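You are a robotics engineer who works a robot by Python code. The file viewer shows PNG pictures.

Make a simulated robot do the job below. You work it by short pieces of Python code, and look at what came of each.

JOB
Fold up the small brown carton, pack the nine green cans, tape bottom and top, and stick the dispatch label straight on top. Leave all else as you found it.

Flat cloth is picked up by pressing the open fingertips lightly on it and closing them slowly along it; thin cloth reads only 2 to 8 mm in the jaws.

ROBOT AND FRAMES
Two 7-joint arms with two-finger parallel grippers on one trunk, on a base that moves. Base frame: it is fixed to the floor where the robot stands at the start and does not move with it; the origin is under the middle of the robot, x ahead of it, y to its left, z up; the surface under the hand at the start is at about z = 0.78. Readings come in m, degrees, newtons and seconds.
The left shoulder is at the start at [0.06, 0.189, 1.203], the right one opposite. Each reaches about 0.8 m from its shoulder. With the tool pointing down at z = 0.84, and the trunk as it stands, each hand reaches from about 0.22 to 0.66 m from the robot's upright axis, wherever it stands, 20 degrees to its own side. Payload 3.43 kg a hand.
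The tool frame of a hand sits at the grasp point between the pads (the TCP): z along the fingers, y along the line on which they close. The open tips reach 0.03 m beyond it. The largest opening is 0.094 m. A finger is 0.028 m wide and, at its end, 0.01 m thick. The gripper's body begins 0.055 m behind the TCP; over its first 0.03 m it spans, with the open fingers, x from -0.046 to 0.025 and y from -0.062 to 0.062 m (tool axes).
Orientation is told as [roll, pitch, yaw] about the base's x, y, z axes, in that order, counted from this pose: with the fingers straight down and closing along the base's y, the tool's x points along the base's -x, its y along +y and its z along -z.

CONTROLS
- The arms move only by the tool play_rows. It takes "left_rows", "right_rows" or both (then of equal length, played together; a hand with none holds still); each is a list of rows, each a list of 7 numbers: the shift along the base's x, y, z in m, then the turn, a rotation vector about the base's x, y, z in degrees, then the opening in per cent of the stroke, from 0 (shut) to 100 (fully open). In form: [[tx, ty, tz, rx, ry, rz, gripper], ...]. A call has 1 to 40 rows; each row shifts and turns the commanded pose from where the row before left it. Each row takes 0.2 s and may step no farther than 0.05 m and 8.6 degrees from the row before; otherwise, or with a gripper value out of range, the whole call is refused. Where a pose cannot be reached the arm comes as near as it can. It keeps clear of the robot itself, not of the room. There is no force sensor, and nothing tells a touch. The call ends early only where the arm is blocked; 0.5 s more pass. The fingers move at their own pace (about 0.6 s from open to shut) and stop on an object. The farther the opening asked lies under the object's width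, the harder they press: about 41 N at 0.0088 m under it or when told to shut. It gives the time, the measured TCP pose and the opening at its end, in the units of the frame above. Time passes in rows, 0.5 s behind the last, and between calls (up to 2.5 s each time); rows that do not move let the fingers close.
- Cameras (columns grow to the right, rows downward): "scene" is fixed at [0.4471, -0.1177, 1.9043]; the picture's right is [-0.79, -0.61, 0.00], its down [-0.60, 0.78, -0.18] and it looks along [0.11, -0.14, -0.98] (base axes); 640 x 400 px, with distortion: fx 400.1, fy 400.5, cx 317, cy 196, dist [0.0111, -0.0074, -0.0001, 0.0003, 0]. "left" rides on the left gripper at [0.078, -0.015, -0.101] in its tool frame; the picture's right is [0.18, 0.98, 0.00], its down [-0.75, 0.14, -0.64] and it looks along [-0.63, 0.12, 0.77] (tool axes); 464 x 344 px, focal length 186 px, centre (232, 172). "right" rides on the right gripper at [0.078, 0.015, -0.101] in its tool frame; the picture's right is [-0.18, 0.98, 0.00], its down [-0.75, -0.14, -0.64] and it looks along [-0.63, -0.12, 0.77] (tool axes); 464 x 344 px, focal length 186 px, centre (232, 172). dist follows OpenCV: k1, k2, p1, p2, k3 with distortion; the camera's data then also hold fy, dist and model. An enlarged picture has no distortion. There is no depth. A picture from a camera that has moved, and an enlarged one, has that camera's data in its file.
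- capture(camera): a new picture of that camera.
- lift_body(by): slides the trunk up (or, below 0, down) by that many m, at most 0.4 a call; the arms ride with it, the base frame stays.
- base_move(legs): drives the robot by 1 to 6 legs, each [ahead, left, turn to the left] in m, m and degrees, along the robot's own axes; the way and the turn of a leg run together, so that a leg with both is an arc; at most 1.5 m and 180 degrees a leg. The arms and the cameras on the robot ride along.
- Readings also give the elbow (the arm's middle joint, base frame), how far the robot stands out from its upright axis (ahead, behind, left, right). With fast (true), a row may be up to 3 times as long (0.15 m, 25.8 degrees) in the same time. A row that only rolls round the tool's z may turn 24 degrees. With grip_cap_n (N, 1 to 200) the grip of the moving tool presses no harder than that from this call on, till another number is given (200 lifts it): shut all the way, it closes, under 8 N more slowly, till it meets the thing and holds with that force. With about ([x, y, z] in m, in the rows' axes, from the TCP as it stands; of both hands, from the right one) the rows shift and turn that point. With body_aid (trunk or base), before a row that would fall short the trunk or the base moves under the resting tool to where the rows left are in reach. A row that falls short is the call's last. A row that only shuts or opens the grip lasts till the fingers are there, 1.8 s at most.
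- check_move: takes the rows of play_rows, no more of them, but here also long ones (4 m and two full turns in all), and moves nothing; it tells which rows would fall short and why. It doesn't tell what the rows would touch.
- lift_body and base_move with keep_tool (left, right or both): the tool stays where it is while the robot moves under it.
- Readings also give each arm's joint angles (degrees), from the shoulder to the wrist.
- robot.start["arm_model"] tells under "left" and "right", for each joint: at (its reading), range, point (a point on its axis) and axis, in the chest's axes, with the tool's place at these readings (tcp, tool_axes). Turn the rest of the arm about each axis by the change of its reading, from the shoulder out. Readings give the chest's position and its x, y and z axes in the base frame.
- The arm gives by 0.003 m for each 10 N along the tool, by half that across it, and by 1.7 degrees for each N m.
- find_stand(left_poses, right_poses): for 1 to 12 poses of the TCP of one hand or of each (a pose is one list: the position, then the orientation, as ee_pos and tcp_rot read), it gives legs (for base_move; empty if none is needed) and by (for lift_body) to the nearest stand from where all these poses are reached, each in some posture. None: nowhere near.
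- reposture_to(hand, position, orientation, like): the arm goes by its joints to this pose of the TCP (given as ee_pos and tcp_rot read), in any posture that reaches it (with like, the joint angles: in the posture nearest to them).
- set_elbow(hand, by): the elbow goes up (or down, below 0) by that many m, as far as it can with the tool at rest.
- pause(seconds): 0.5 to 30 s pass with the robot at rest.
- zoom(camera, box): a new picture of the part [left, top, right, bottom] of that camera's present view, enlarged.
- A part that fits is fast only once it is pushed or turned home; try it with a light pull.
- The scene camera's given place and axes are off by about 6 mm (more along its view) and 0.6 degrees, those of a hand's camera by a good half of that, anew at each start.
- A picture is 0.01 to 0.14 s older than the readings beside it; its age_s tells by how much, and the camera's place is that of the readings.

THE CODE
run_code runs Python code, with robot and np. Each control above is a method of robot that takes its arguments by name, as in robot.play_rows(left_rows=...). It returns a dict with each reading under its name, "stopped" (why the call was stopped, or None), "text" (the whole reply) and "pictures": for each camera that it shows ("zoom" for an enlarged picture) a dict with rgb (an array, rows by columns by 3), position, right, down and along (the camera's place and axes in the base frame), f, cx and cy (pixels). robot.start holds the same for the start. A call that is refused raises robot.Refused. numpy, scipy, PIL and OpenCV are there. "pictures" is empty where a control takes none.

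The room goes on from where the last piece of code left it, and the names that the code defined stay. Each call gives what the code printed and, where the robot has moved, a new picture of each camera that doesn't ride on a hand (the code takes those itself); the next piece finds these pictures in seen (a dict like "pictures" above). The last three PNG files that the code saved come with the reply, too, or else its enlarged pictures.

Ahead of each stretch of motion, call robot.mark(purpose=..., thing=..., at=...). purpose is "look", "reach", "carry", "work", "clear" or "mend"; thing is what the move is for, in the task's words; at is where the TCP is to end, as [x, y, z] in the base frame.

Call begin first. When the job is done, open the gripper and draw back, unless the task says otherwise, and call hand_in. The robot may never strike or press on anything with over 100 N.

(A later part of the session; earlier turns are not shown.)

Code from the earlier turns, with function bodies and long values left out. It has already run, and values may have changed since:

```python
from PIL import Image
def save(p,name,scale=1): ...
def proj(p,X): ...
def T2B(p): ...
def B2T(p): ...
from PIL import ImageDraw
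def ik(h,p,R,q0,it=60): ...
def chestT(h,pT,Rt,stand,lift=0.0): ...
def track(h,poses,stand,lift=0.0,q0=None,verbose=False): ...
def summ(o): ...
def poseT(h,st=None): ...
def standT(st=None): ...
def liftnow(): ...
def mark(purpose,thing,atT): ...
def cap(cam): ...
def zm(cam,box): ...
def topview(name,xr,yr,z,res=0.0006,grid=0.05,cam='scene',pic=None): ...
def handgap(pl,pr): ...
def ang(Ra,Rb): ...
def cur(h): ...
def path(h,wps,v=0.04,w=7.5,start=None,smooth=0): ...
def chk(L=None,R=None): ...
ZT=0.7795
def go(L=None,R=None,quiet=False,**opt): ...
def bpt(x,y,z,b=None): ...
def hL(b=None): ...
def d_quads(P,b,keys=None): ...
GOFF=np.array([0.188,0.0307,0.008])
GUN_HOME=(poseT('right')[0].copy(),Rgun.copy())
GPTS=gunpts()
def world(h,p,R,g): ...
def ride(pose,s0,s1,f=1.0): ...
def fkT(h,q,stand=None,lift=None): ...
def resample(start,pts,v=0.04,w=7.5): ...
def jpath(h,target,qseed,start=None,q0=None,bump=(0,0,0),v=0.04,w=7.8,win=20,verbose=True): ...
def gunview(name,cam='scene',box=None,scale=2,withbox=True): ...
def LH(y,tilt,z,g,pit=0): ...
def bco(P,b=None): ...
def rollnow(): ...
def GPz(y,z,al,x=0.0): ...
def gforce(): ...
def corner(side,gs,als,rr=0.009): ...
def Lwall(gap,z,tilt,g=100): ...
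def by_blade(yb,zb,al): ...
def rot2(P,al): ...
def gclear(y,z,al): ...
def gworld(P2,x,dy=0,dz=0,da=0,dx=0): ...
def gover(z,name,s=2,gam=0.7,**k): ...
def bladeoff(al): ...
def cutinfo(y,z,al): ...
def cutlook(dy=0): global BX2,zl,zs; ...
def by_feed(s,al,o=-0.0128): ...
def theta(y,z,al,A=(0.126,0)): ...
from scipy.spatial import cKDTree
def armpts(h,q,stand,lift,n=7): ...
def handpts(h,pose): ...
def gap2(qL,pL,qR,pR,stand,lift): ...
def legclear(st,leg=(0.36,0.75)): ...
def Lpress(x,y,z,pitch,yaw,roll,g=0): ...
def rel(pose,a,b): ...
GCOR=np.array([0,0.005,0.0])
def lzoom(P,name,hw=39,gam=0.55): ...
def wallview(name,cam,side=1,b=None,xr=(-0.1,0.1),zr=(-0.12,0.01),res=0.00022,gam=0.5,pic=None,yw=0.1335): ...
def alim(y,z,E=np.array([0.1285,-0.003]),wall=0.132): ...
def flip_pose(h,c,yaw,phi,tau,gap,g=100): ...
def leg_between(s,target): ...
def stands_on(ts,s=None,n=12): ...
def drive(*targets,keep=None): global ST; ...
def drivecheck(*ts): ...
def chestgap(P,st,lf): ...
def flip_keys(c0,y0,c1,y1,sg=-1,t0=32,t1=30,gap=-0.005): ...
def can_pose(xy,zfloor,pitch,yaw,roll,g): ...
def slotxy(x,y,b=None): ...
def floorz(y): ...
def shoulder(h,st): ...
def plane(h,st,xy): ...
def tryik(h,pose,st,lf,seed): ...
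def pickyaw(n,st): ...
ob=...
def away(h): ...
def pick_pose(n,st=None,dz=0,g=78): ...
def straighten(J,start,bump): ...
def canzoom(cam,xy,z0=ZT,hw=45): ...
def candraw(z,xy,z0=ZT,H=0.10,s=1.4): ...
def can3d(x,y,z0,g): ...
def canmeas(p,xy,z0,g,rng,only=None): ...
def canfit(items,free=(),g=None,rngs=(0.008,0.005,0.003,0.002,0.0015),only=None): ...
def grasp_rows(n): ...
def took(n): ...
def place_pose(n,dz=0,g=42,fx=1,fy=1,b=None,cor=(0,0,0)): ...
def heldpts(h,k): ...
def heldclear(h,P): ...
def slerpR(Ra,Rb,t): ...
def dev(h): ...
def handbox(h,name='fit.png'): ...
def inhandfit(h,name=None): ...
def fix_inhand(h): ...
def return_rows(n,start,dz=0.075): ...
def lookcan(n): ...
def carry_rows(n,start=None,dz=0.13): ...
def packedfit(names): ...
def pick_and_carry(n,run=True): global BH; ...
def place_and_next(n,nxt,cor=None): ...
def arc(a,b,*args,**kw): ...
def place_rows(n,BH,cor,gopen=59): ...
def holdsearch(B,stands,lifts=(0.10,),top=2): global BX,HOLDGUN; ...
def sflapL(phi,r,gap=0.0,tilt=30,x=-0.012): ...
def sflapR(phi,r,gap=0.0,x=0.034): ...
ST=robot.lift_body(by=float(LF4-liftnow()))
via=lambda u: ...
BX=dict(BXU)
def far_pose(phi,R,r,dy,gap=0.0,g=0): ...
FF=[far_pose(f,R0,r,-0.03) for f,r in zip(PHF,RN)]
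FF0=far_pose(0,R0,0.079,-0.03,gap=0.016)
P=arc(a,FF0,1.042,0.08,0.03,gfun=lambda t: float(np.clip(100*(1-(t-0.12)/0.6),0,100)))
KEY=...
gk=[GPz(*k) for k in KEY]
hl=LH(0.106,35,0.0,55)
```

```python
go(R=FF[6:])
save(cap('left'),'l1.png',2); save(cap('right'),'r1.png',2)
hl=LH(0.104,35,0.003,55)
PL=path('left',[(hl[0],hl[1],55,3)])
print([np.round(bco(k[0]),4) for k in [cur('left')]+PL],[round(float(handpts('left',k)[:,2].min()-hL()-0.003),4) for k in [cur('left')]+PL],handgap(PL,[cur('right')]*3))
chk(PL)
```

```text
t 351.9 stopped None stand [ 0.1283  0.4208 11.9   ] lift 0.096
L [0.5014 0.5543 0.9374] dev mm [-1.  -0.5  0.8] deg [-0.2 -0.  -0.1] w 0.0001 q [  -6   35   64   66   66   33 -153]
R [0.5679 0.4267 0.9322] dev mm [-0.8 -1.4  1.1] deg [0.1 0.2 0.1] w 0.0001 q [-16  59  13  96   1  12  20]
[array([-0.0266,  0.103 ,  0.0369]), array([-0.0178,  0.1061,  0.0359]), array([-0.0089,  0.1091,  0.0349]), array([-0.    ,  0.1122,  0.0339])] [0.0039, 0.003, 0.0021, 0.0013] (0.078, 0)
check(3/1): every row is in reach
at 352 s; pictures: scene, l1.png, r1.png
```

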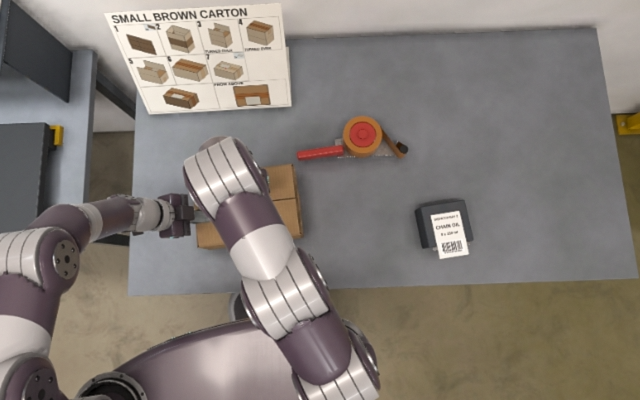

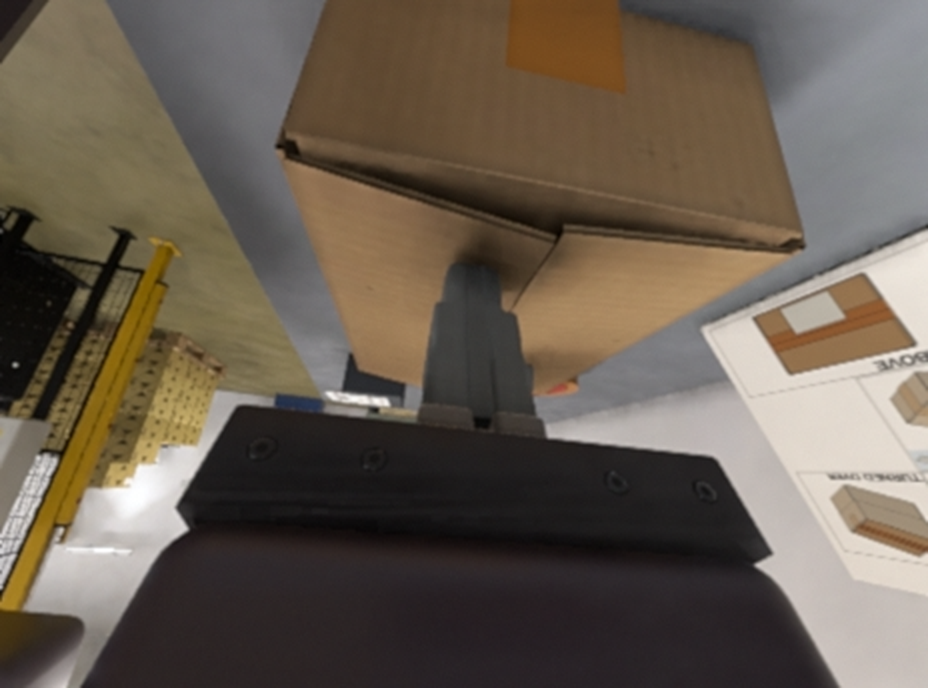

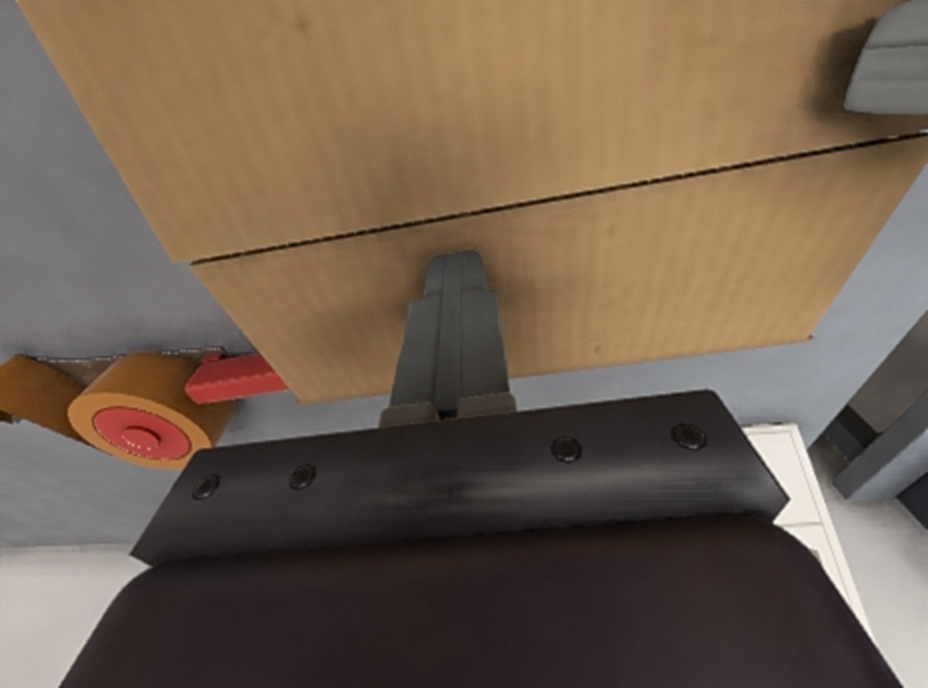

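```python
mark('work','long flaps of the carton',hl[0])
go(PL)
save(cap('left'),'l1.png',2)
def gunhome_over(z,name,pose,s=2):
    p,R=pose[:2]; im=Image.fromarray(z['rgb']).resize((int(z['rgb'].shape[1]*s),int(z['rgb'].shape[0]*s)),Image.LANCZOS); d=ImageDraw.Draw(im)
    for k,P in GPTS.items():
        for u,v in proj(z,T2B(P@R.T+p))*s: d.ellipse([u-1,v-1,u+1,v+1],fill={'blade':(255,0,255),'roll':(0,255,0),'roller':(255,255,0)}.get(k,(0,255,255)))
    im.save(name)
z=zm('scene',[290,100,420,181]); gunhome_over(z,'g1.png',GUN_HOME,1.6)
z=zm('right',[0,150,160,270]); gunhome_over(z,'g2.png',GUN_HOME,2)
```

```text
t 353.0 stopped None stand [ 0.1283  0.4208 11.9   ] lift 0.096
L [0.527  0.5661 0.9337] dev mm [-0.9 -0.6  0.1] deg [ 0.1  0.3 -0.2] w 0.0523 q [  -2   43   59   60   63   40 -151]
R [0.5679 0.4267 0.9319] dev mm [-0.8 -1.4  0.8] deg [0.1 0.1 0.1] w 0.0001 q [-16  59  13  96   1  12  21]
at 353 s; pictures: scene, l1.png, g1.png, g2.png
```

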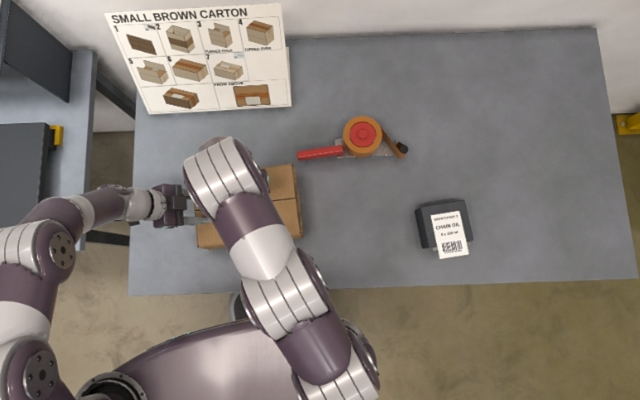

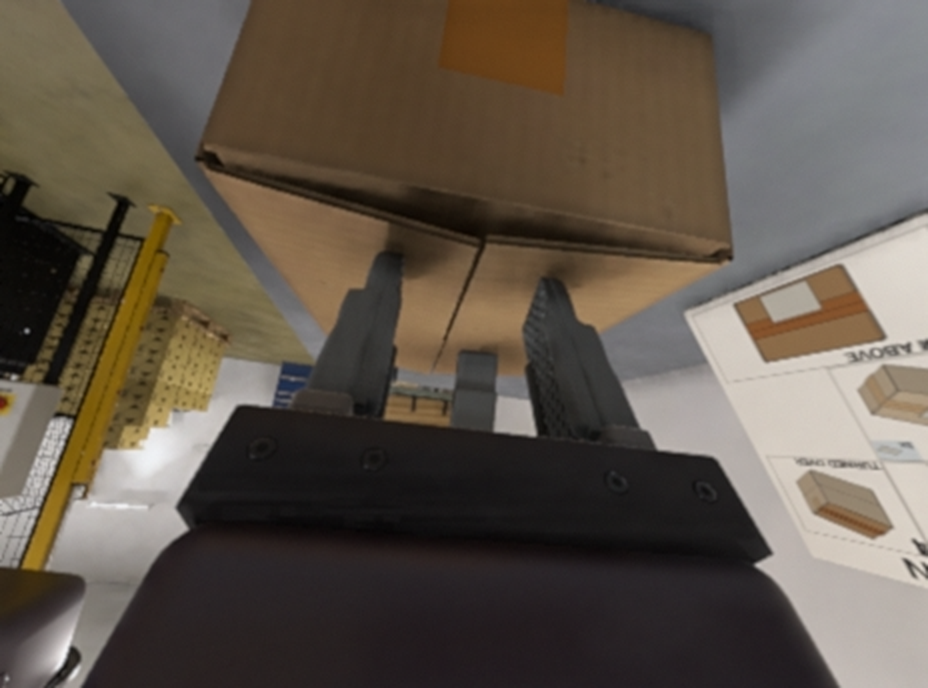

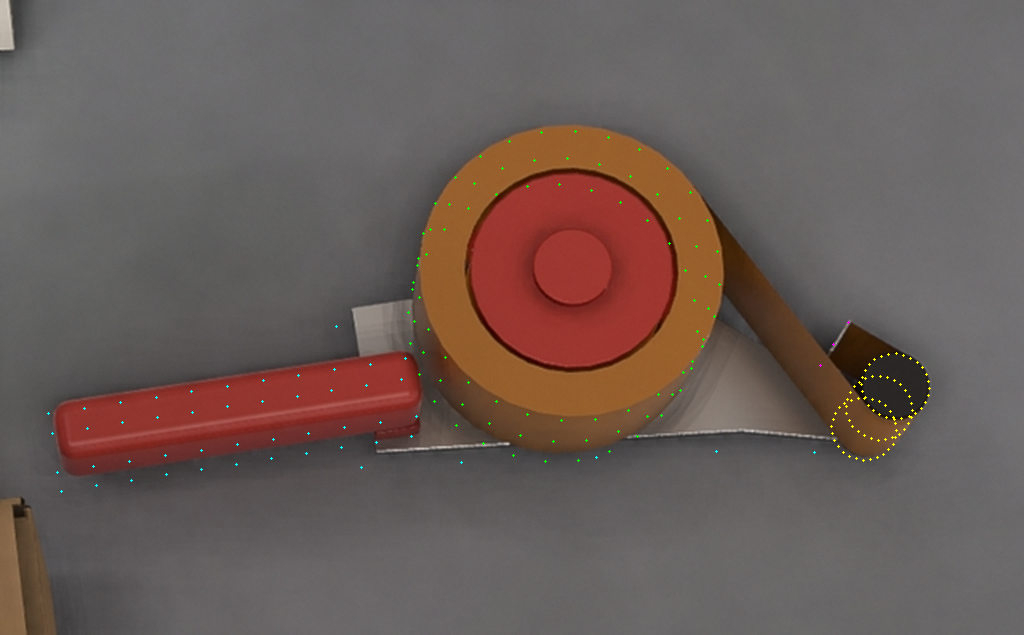

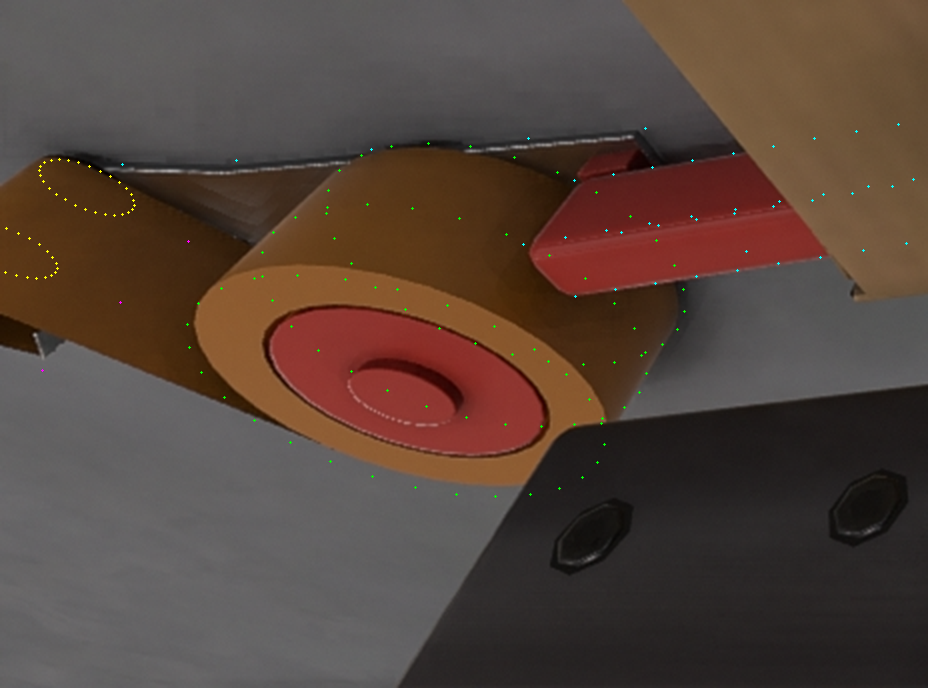

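```python
a=cur('right'); b=(GUN_HOME[0],GUN_HOME[1],55)
P=arc(a,b,0.975,0.025,0.07,rot=(0.03,0.72),gfun=lambda t: float(np.clip(55*(t-0.1)/0.4,0,55)))
Pf=resample(a,P,0.005,1)
gunpts=np.vstack([v@GUN_HOME[1].T+GUN_HOME[0] for v in GPTS.values()]); tg=cKDTree(gunpts)
for k in P: print(np.round(k[0],3),round(k[2]),'box %.3f gun %.3f'%(d_quads(handpts('right',k),BX),tg.query(handpts('right',k))[0].min()), round(ang(k[1],b[1])))
print(handgap([cur('left')]*len(P),P))
chk(R=P)
o=track('right',[k[:2] for k in P],standT(),liftnow(),ST['right_joint angles']); print(summ(o),np.round(o[-1][0]))
S5=(0.01,0.63,4.0)
```

```text
[0.57  0.426 0.96 ] 0 box 0.030 gun 0.169 86
[0.578 0.412 0.973] 4 box 0.043 gun 0.166 78
[0.59  0.393 0.975] 12 box 0.045 gun 0.151 71
[0.602 0.374 0.975] 20 box 0.045 gun 0.139 63
[0.614 0.354 0.975] 28 box 0.045 gun 0.130 56
[0.626 0.335 0.975] 35 box 0.045 gun 0.125 48
[0.638 0.315 0.975] 43 box 0.045 gun 0.123 41
[0.65  0.296 0.975] 51 box 0.047 gun 0.123 33
[0.662 0.277 0.973] 55 box 0.057 gun 0.122 25
[0.673 0.258 0.968] 55 box 0.069 gun 0.113 18
[0.682 0.244 0.953] 55 box 0.078 gun 0.095 10
[0.688 0.234 0.933] 55 box 0.088 gun 0.074 3
[0.695 0.223 0.899] 55 box 0.101 gun 0.039 0
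[0.699 0.216 0.858] 55 box 0.088 gun 0.013 0
[0.699 0.216 0.817] 55 box 0.078 gun 0.006 0
(0.0932, 0)
check(15/1): every row is in reach
err 0.000 margin 26 [  16.   93.    4.   54.    0.   29. -102.]
at 353 s; pictures: scene
```

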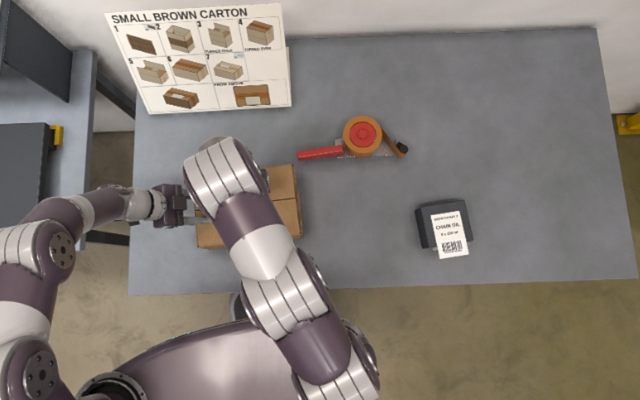

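```python
mark('reach','tape gun',b[0])
go(R=P)
save(cap('right'),'r1.png',2); save(cap('left'),'l1.png',2)
```

```text
t 356.4 stopped None stand [ 0.1283  0.4208 11.9   ] lift 0.097
L [0.5267 0.5663 0.9357] dev mm [-1.2 -0.5  2.1] deg [ 0.3 -0.1 -0.5] w 0.0522 q [  -2   42   59   61   63   40 -152]
R [0.7002 0.2145 0.818 ] dev mm [ 1.5 -1.6  1.3] deg [0.3 0.2 0.2] w 0.0514 q [  16   92    4   54    0   30 -102]
at 356 s; pictures: scene, r1.png, l1.png
```

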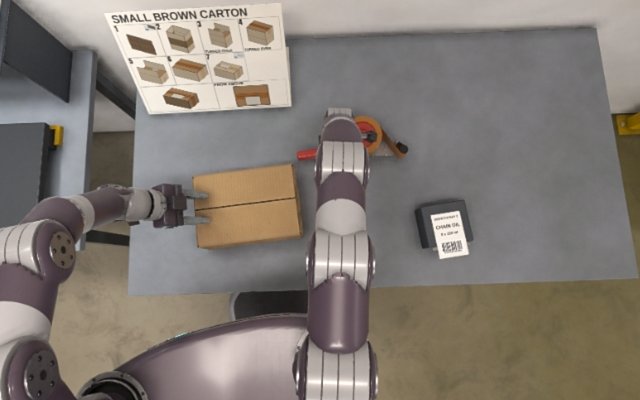

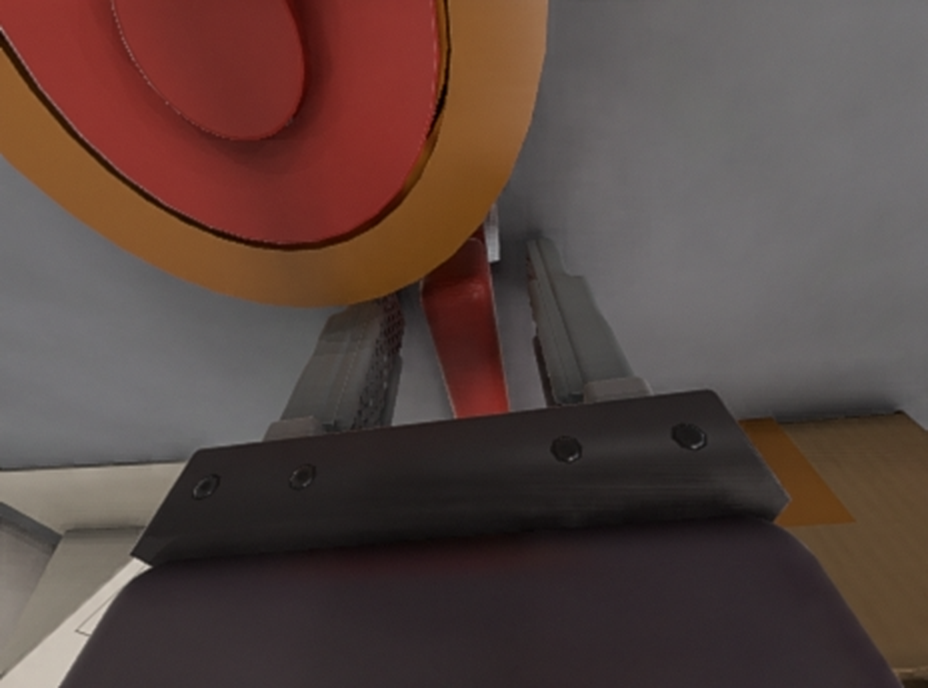

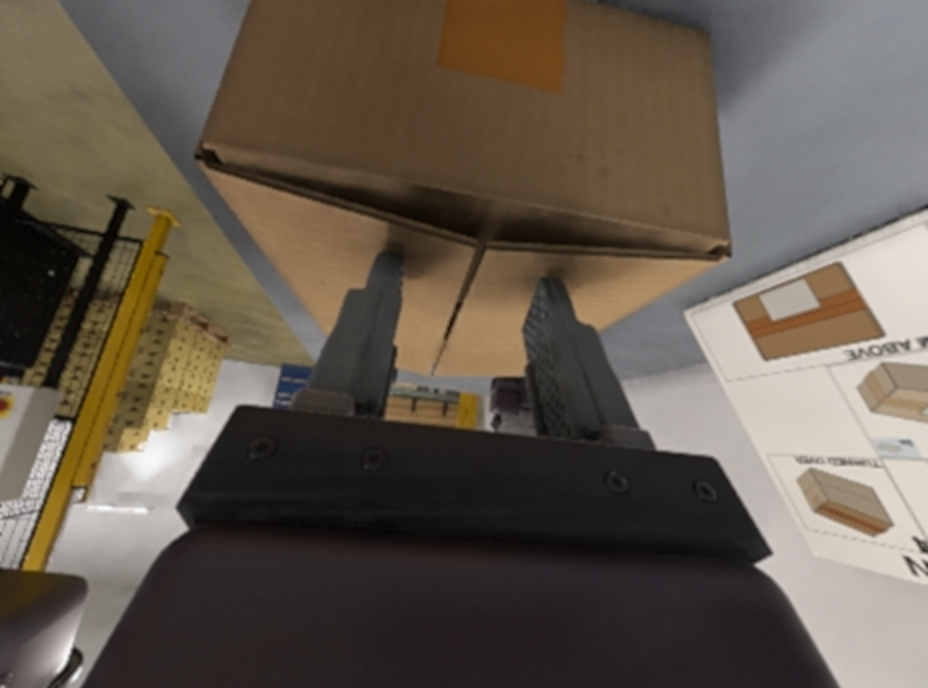

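```python
topview('top1.png',(0.41,0.67),(0.28,0.63),0.901,res=0.00035,grid=0.02)
im=Image.open('top1.png'); d=ImageDraw.Draw(im)
for x,y in [(0.0925,0.1317),(0.0925,-0.1317),(-0.0925,0.1317),(-0.0925,-0.1317),(0,0.1317),(0,-0.1317),(0,0)]:
    p=bpt(x,y,0); u=(0.63-p[1])/0.00035; v=(0.67-p[0])/0.00035; d.ellipse([u-3,v-3,u+3,v+3],outline=(255,0,0))
im.save('top1.png')
HOLDGUN=True
S4=tuple(standT())
endp=GPz(-0.19,0.0,-35)
tgt=rel(endp,S5,S4); print('tgt',np.round(tgt[0],3),np.round(tgt[0]+tgt[1]@GOFF,3))
g0=(GUN_HOME[0],GUN_HOME[1],0); g1=(GUN_HOME[0]+[0,0,0.06],GUN_HOME[1],0)
q1=track('right',[g1[:2]],S4,liftnow(),ST['right_joint angles'])[0][0]
J=jpath('right',tgt,[30,40,50,70,-50,-80,60],start=g1,q0=q1,bump=(0,0,0.05))
PG=path('right',[g1],start=g0,v=0.03)+J
ob['box']=lambda P,i:d_quads(P,BX)
for k in PG:
    W=world('right',*k); A=np.vstack(list(W.values())); print(np.round(k[0],3),'low %.3f'%(A[:,2].min()-ZT),{n:round(float(f(A,0)),3) for n,f in ob.items() if n!='gun'})
chk(R=PG)
HOLDGUN=False
```

```text
tgt [0.748 0.    1.036] [0.724 0.131 0.9  ]
q1 [ 54.  72.  38.  43. -59. -76.  58.] 0.0
[0.699 0.216 0.837] low 0.022 {'box': 0.028, 'card': 0.153, 'disp': 0.134}
[0.699 0.216 0.857] low 0.042 {'box': 0.028, 'card': 0.159, 'disp': 0.134}
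[0.699 0.216 0.877] low 0.062 {'box': 0.028, 'card': 0.165, 'disp': 0.134}
[0.712 0.201 0.882] low 0.066 {'box': 0.056, 'card': 0.15, 'disp': 0.123}
[0.726 0.184 0.889] low 0.069 {'box': 0.086, 'card': 0.131, 'disp': 0.114}
[0.739 0.167 0.896] low 0.071 {'box': 0.116, 'card': 0.12, 'disp': 0.105}
[0.75  0.148 0.905] low 0.072 {'box': 0.146, 'card': 0.118, 'disp': 0.099}
[0.761 0.129 0.914] low 0.072 {'box': 0.17, 'card': 0.126, 'disp': 0.093}
[0.771 0.109 0.924] low 0.072 {'box': 0.189, 'card': 0.14, 'disp': 0.088}
[0.779 0.089 0.935] low 0.070 {'box': 0.208, 'card': 0.158, 'disp': 0.083}
[0.785 0.069 0.945] low 0.067 {'box': 0.226, 'card': 0.181, 'disp': 0.081}
[0.79  0.049 0.956] low 0.064 {'box': 0.243, 'card': 0.206, 'disp': 0.08}
[0.794 0.03  0.966] low 0.059 {'box': 0.259, 'card': 0.232, 'disp': 0.082}
[0.798 0.016 0.977] low 0.052 {'box': 0.273, 'card': 0.253, 'disp': 0.091}
[0.801 0.004 0.986] low 0.046 {'box': 0.287, 'card': 0.274, 'disp': 0.102}
[ 0.803 -0.005  0.996] low 0.040 {'box': 0.296, 'card': 0.293, 'disp': 0.116}
[ 0.804 -0.012  1.004] low 0.037 {'box': 0.302, 'card': 0.311, 'disp': 0.119}
[ 0.804 -0.017  1.011] low 0.035 {'box': 0.308, 'card': 0.32, 'disp': 0.118}
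[ 0.802 -0.02   1.018] low 0.036 {'box': 0.312, 'card': 0.329, 'disp': 0.116}
[ 0.799 -0.021  1.023] low 0.040 {'box': 0.31, 'card': 0.329, 'disp': 0.112}
[ 0.795 -0.021  1.027] low 0.047 {'box': 0.304, 'card': 0.307, 'disp': 0.109}
[ 0.789 -0.019  1.031] low 0.055 {'box': 0.293, 'card': 0.285, 'disp': 0.106}
[ 0.781 -0.015  1.033] low 0.066 {'box': 0.272, 'card': 0.263, 'disp': 0.103}
[ 0.772 -0.011  1.035] low 0.079 {'box': 0.249, 'card': 0.244, 'disp': 0.099}
[ 0.761 -0.006  1.036] low 0.093 {'box': 0.225, 'card': 0.231, 'disp': 0.096}
[0.748 0.    1.036] low 0.108 {'box': 0.202, 'card': 0.225, 'disp': 0.092}
check(26/1): every row is in reach
at 356 s; pictures: scene, top1.png
```

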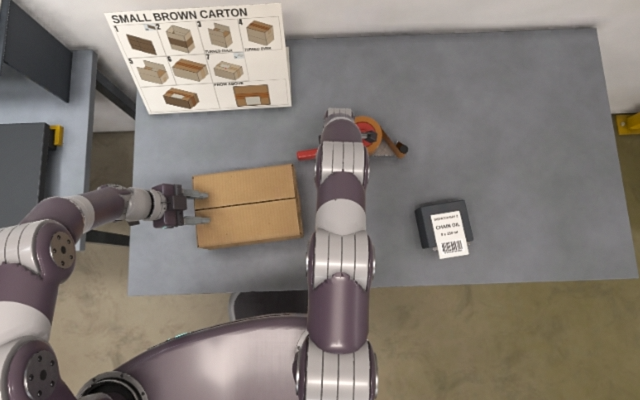

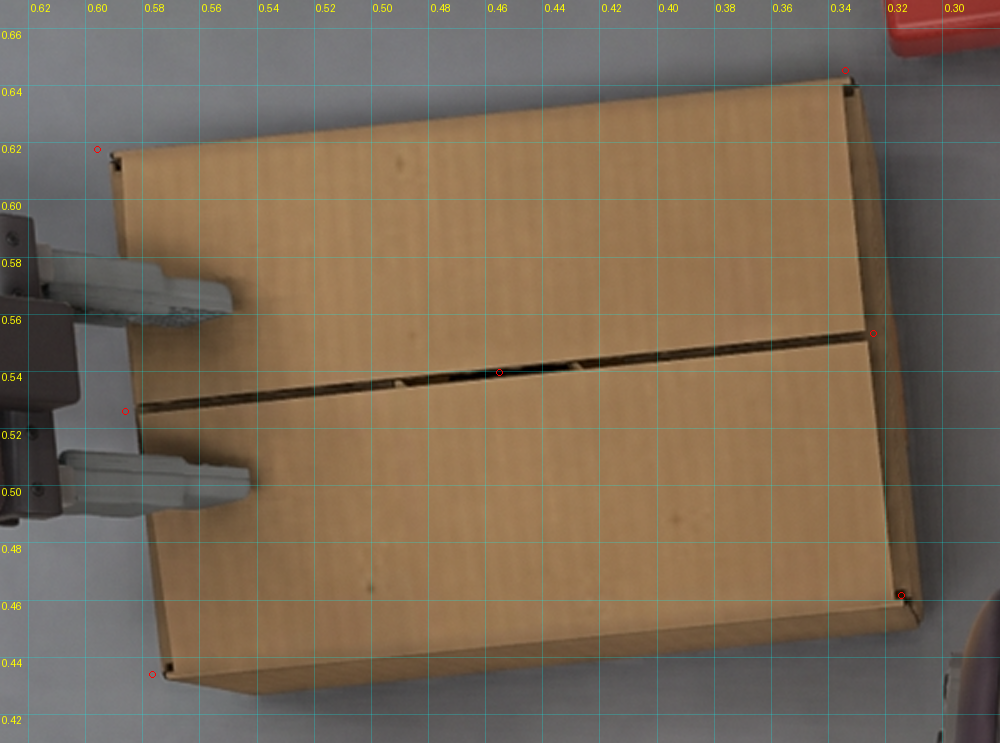

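```python
BX.update(x=0.538,y=0.452,yaw=5.7)
mark('reach','tape gun',GUN_HOME[0])
go(R=[g0])
print(ST['right_gripper_width'])
save(cap('right'),'r1.png',2)
HOLDGUN=True
endp=GPz(-0.19,0.0,-35)
tgt=rel(endp,S5,S4)
J=jpath('right',tgt,[30,40,50,70,-50,-80,60],start=g1,q0=q1,bump=(0,0,0.065))
PG=path('right',[g1],start=g0,v=0.03)+J
for mid in [(0.06,0.47,8),(0.04,0.48,6),(0.03,0.5,5)]:
    S=stands_on([mid,S5]); print(mid,round(min(legclear(s) for s in S),3))
    o=[ik('left',*chestT('left',hl[0],hl[1],s,liftnow()),ST['left_joint angles']) for s in S[::3]]; print([ (round(x[1],3),round(x[2])) for x in o])
S=stands_on([S5]); print('direct',round(min(legclear(s) for s in S),3))
```

```text
t 357.6 stopped None stand [ 0.1283  0.4208 11.9   ] lift 0.097
L [0.5267 0.5663 0.9357] dev mm [-1.2 -0.5  2.1] deg [ 0.3 -0.1 -0.5] w 0.0522 q [  -2   42   59   61   63   40 -151]
R [0.7019 0.217  0.817 ] dev mm [3.3 0.8 0.3] deg [0.3 0.3 0.2] w 0.026 q [  16   93    4   54    0   30 -102]
0.026
q1 [ 55.  72.  38.  43. -60. -76.  58.] 0.0
(0.06, 0.47, 8) 0.032
[(np.float64(0.0), 13), (np.float64(0.0), 13), (np.float64(0.0), 13), (np.float64(0.0), 13), (np.float64(0.0), 14), (np.float64(0.0), 15), (np.float64(0.0), 16), (np.float64(0.0), 17)]
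(0.04, 0.48, 6) 0.033
[(np.float64(0.0), 13), (np.float64(0.0), 13), (np.float64(0.0), 13), (np.float64(0.0), 13), (np.float64(0.0), 14), (np.float64(0.0), 15), (np.float64(0.0), 16), (np.float64(0.0), 17)]
(0.03, 0.5, 5) 0.033
[(np.float64(0.0), 13), (np.float64(0.0), 13), (np.float64(0.0), 13), (np.float64(0.0), 14), (np.float64(0.0), 14), (np.float64(0.0), 15), (np.float64(0.0), 16), (np.float64(0.0), 17)]
direct 0.029
at 358 s; pictures: scene, r1.png
```

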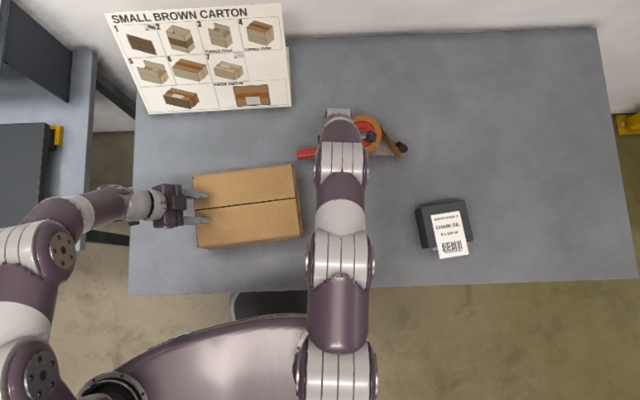

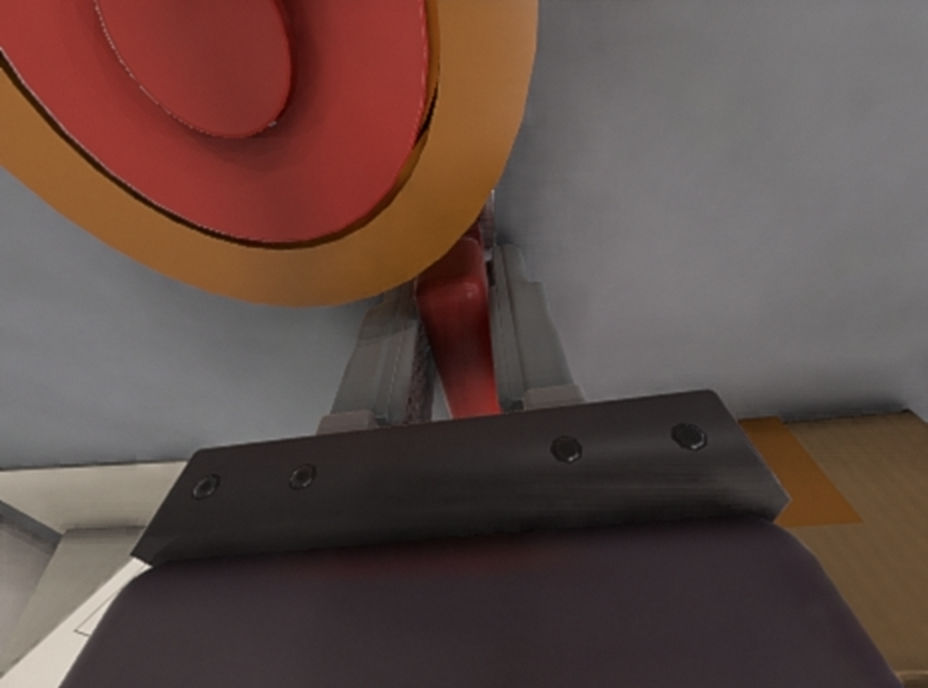

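```python
mark('carry','tape gun',tgt[0])
go(R=PG[:4])
z=cap('right'); save(z,'r1.png',2)
go(R=PG[4:])
save(cap('right'),'r2.png',2)
gunview('g1.png')
```

```text
t 359.1 stopped None stand [ 0.1283  0.4208 11.9   ] lift 0.097
L [0.5268 0.5663 0.9355] dev mm [-1.1 -0.4  1.9] deg [ 0.4  0.  -0.4] w 0.052 q [  -2   42   59   61   63   40 -152]
R [0.7143 0.2011 0.8824] dev mm [ 1.9  0.6 -1.7] deg [0.4 0.2 0.1] w 0.026 q [ 18  78   8  67   1  24 -98]
t 364.1 stopped None stand [ 0.1283  0.4208 11.9   ] lift 0.098
L [0.5269 0.5663 0.9355] dev mm [-1.  -0.5  1.9] deg [ 0.4  0.  -0.4] w 0.052 q [  -2   42   59   60   63   40 -151]
R [ 0.7464 -0.0046  1.0349] dev mm [ 1.3 -1.  -1.2] deg [-0.1 -0.   0.1] w 0.026 q [ 55  81  14  64 -58 -79  52]
at 364 s; pictures: scene, r1.png, r2.png, g1.png
```

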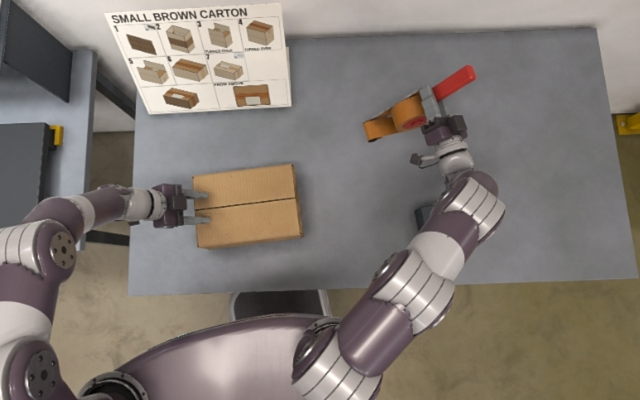

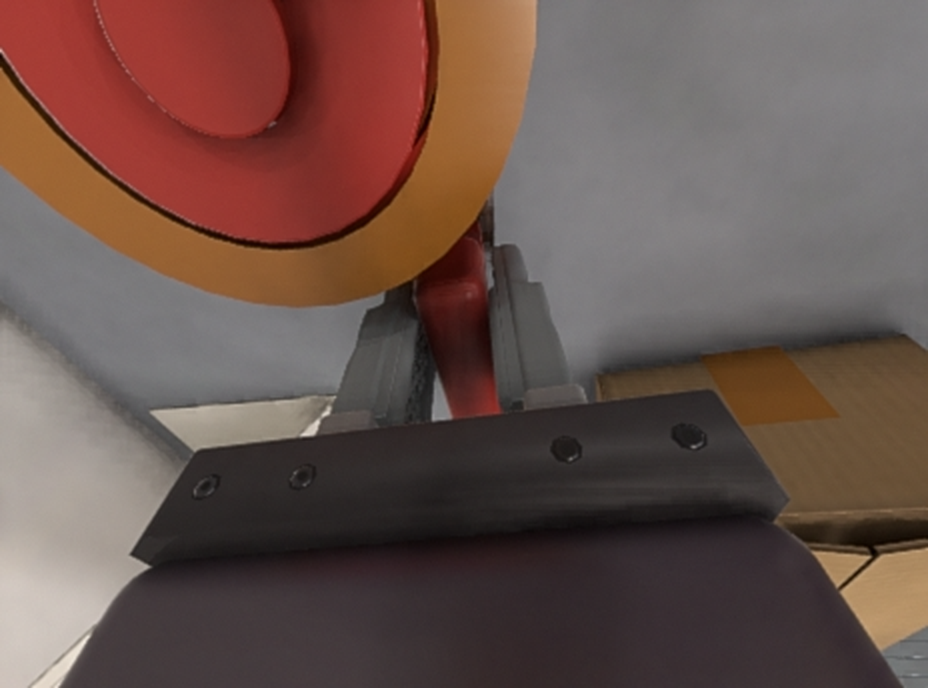

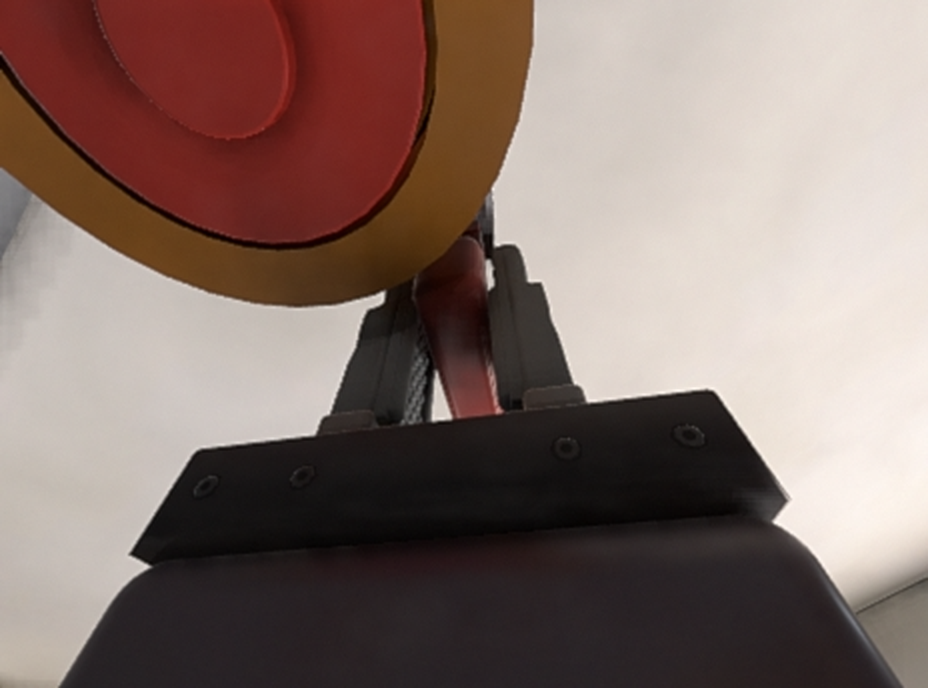

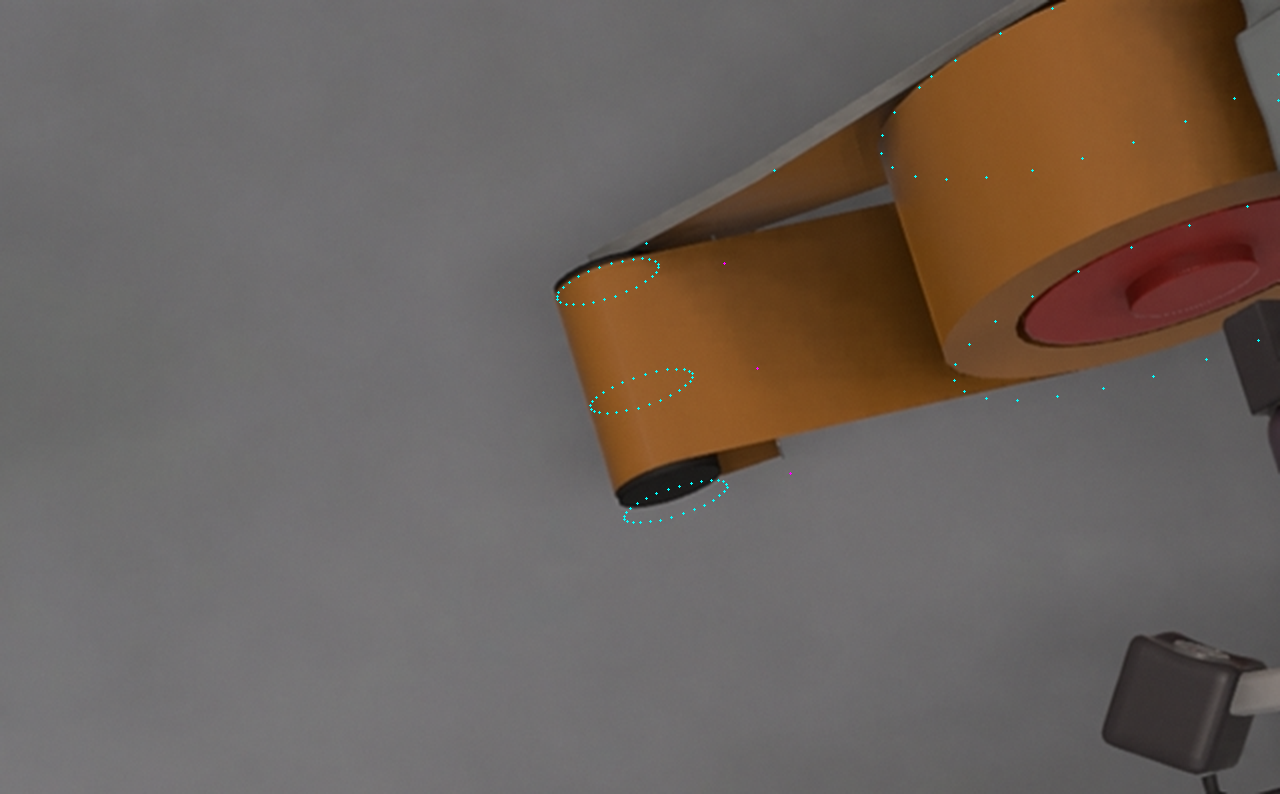

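```python
s0=tuple(standT()); hr=(*poseT('right'),0)
print('gun-box on the way',min(d_quads(handpts('right',rel(hr,s0,s)),BX) for s in stands_on([S5])))
mark('carry','tape gun',endp[0])
drive(S5,keep='left')
print(ST['text'][:600])
print(bco(poseT('left')[0]),bco(hl[0]),rollnow())
save(cap('left'),'l1.png',2)
gunview('g1.png')
```

```text
gun-box on the way 0.05154475042625146
t 369.4 stopped None stand [0.0094 0.6362 3.8   ] lift 0.097
L [0.53   0.5687 0.9358] dev mm [0. 0. 0.] deg [0. 0. 0.] w 0.0519 q [ -21   65   36   43   61   38 -118]
R [0.5643 0.1263 1.0348] dev mm [0. 0. 0.] deg [0. 0. 0.] w 0.026 q [ 55  80  14  65 -58 -79  52]
time: 369.4
left_ee_pos: [0.7759, -0.0486, 0.9358]
left_tcp_rot: [0.0, -35.1, -134.9]
left_gripper_width: 0.0519
left_joint angles: [-20.8, 64.8, 36.1, 43.4, 61.1, 37.5, -118.0]
left_elbow: [0.7896, 0.2125, 1.3026]
right_ee_pos: [0.4558, -0.3559, 1.0348]
right_tcp_rot: [90.0, -54.8, -135.0]
right_gripper_width: 0.026
right_joint angles: [55.0, 80.5, 14.3, 64.7, -58.4, -79.0, 52.5]
right_elbow: [0.3364, -0.08, 1.2787]
trunk travel left (down, up): [-0.872, 0.118]
robot x, y, heading: [0.4976, 0.3966, -46.8]
stands out: [0.564, 0.264, 0.271, 0.601]
chest position: [0.4979, 0.3914, 1.2997]
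chest 
[0.0037 0.1169 0.0361] [0.0013 0.1152 0.0339] [ 0.0021 -0.1933 -0.0008]
at 369 s; pictures: scene, l1.png, g1.png
```

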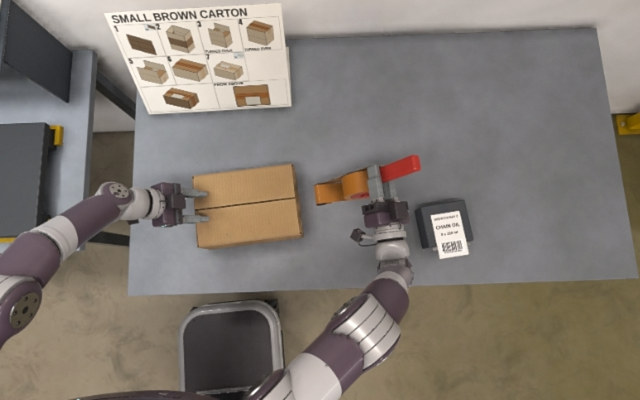

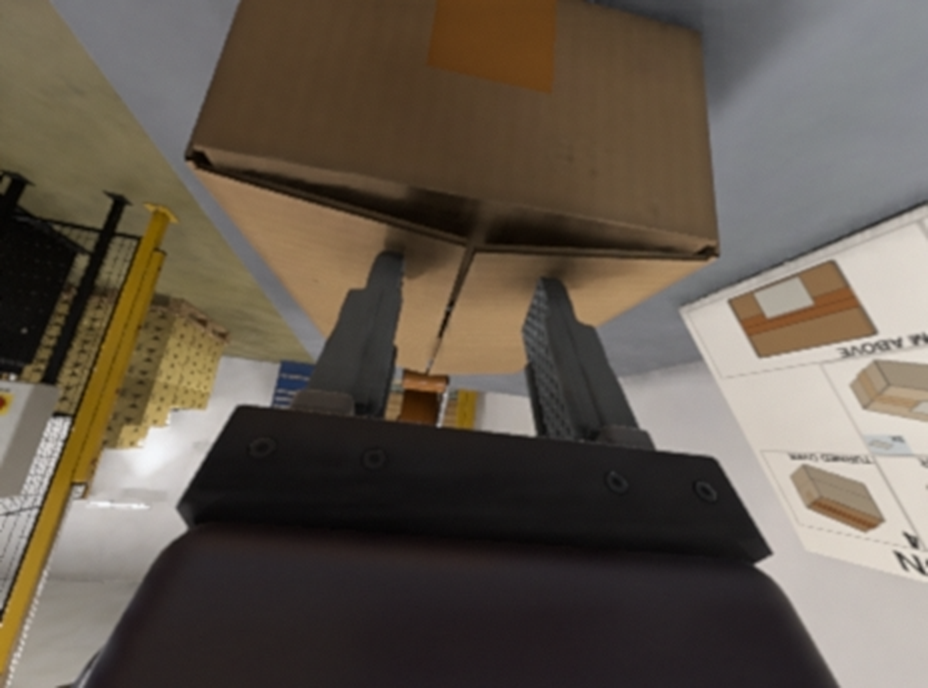

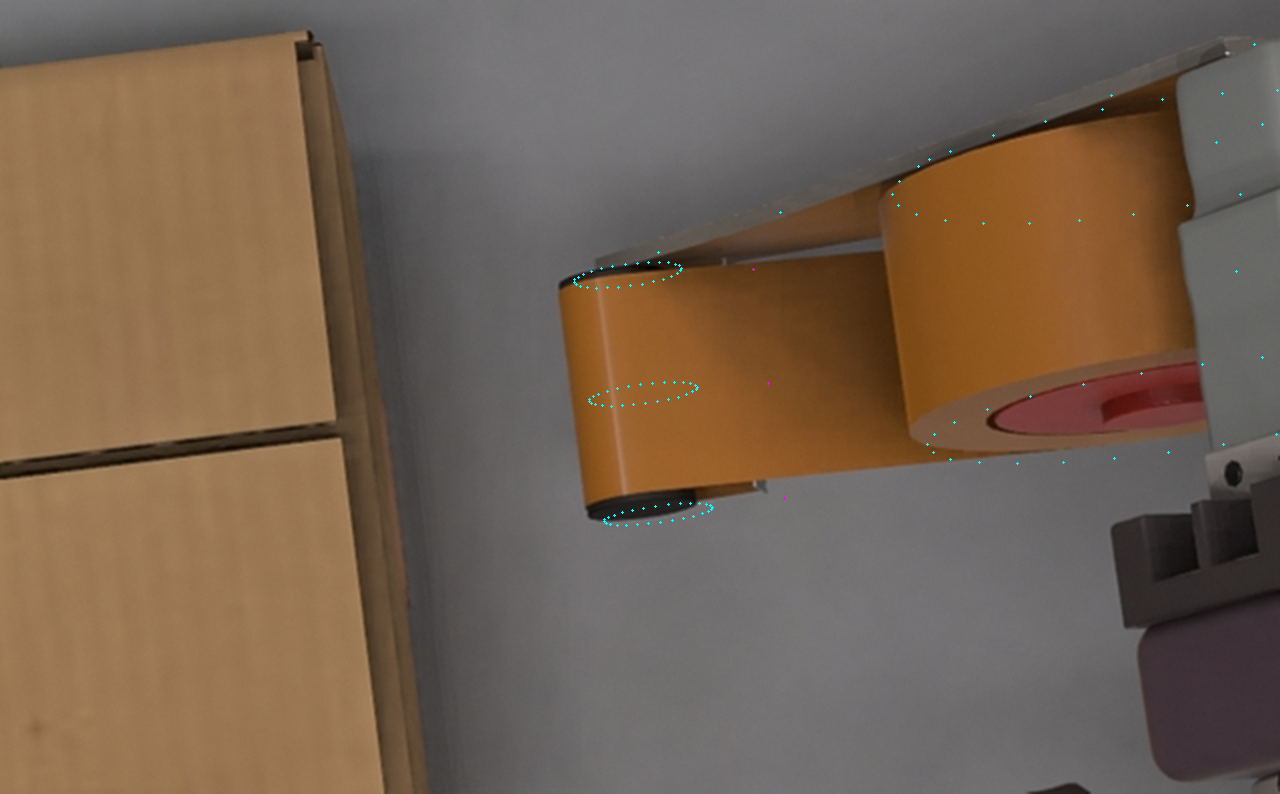

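```python
GCOR=np.array([0.0005,0.0033,0])
z=zm('scene',[100,0,300,125]); save(z,'card.png',2)
z=zm('scene',[195,70,295,120]); save(z,'card2.png',2)
zl=zm('scene',[390,190,505,262]); save(zl,'label.png',2)
```

```text
at 369 s; pictures: card.png, card2.png, label.png
```

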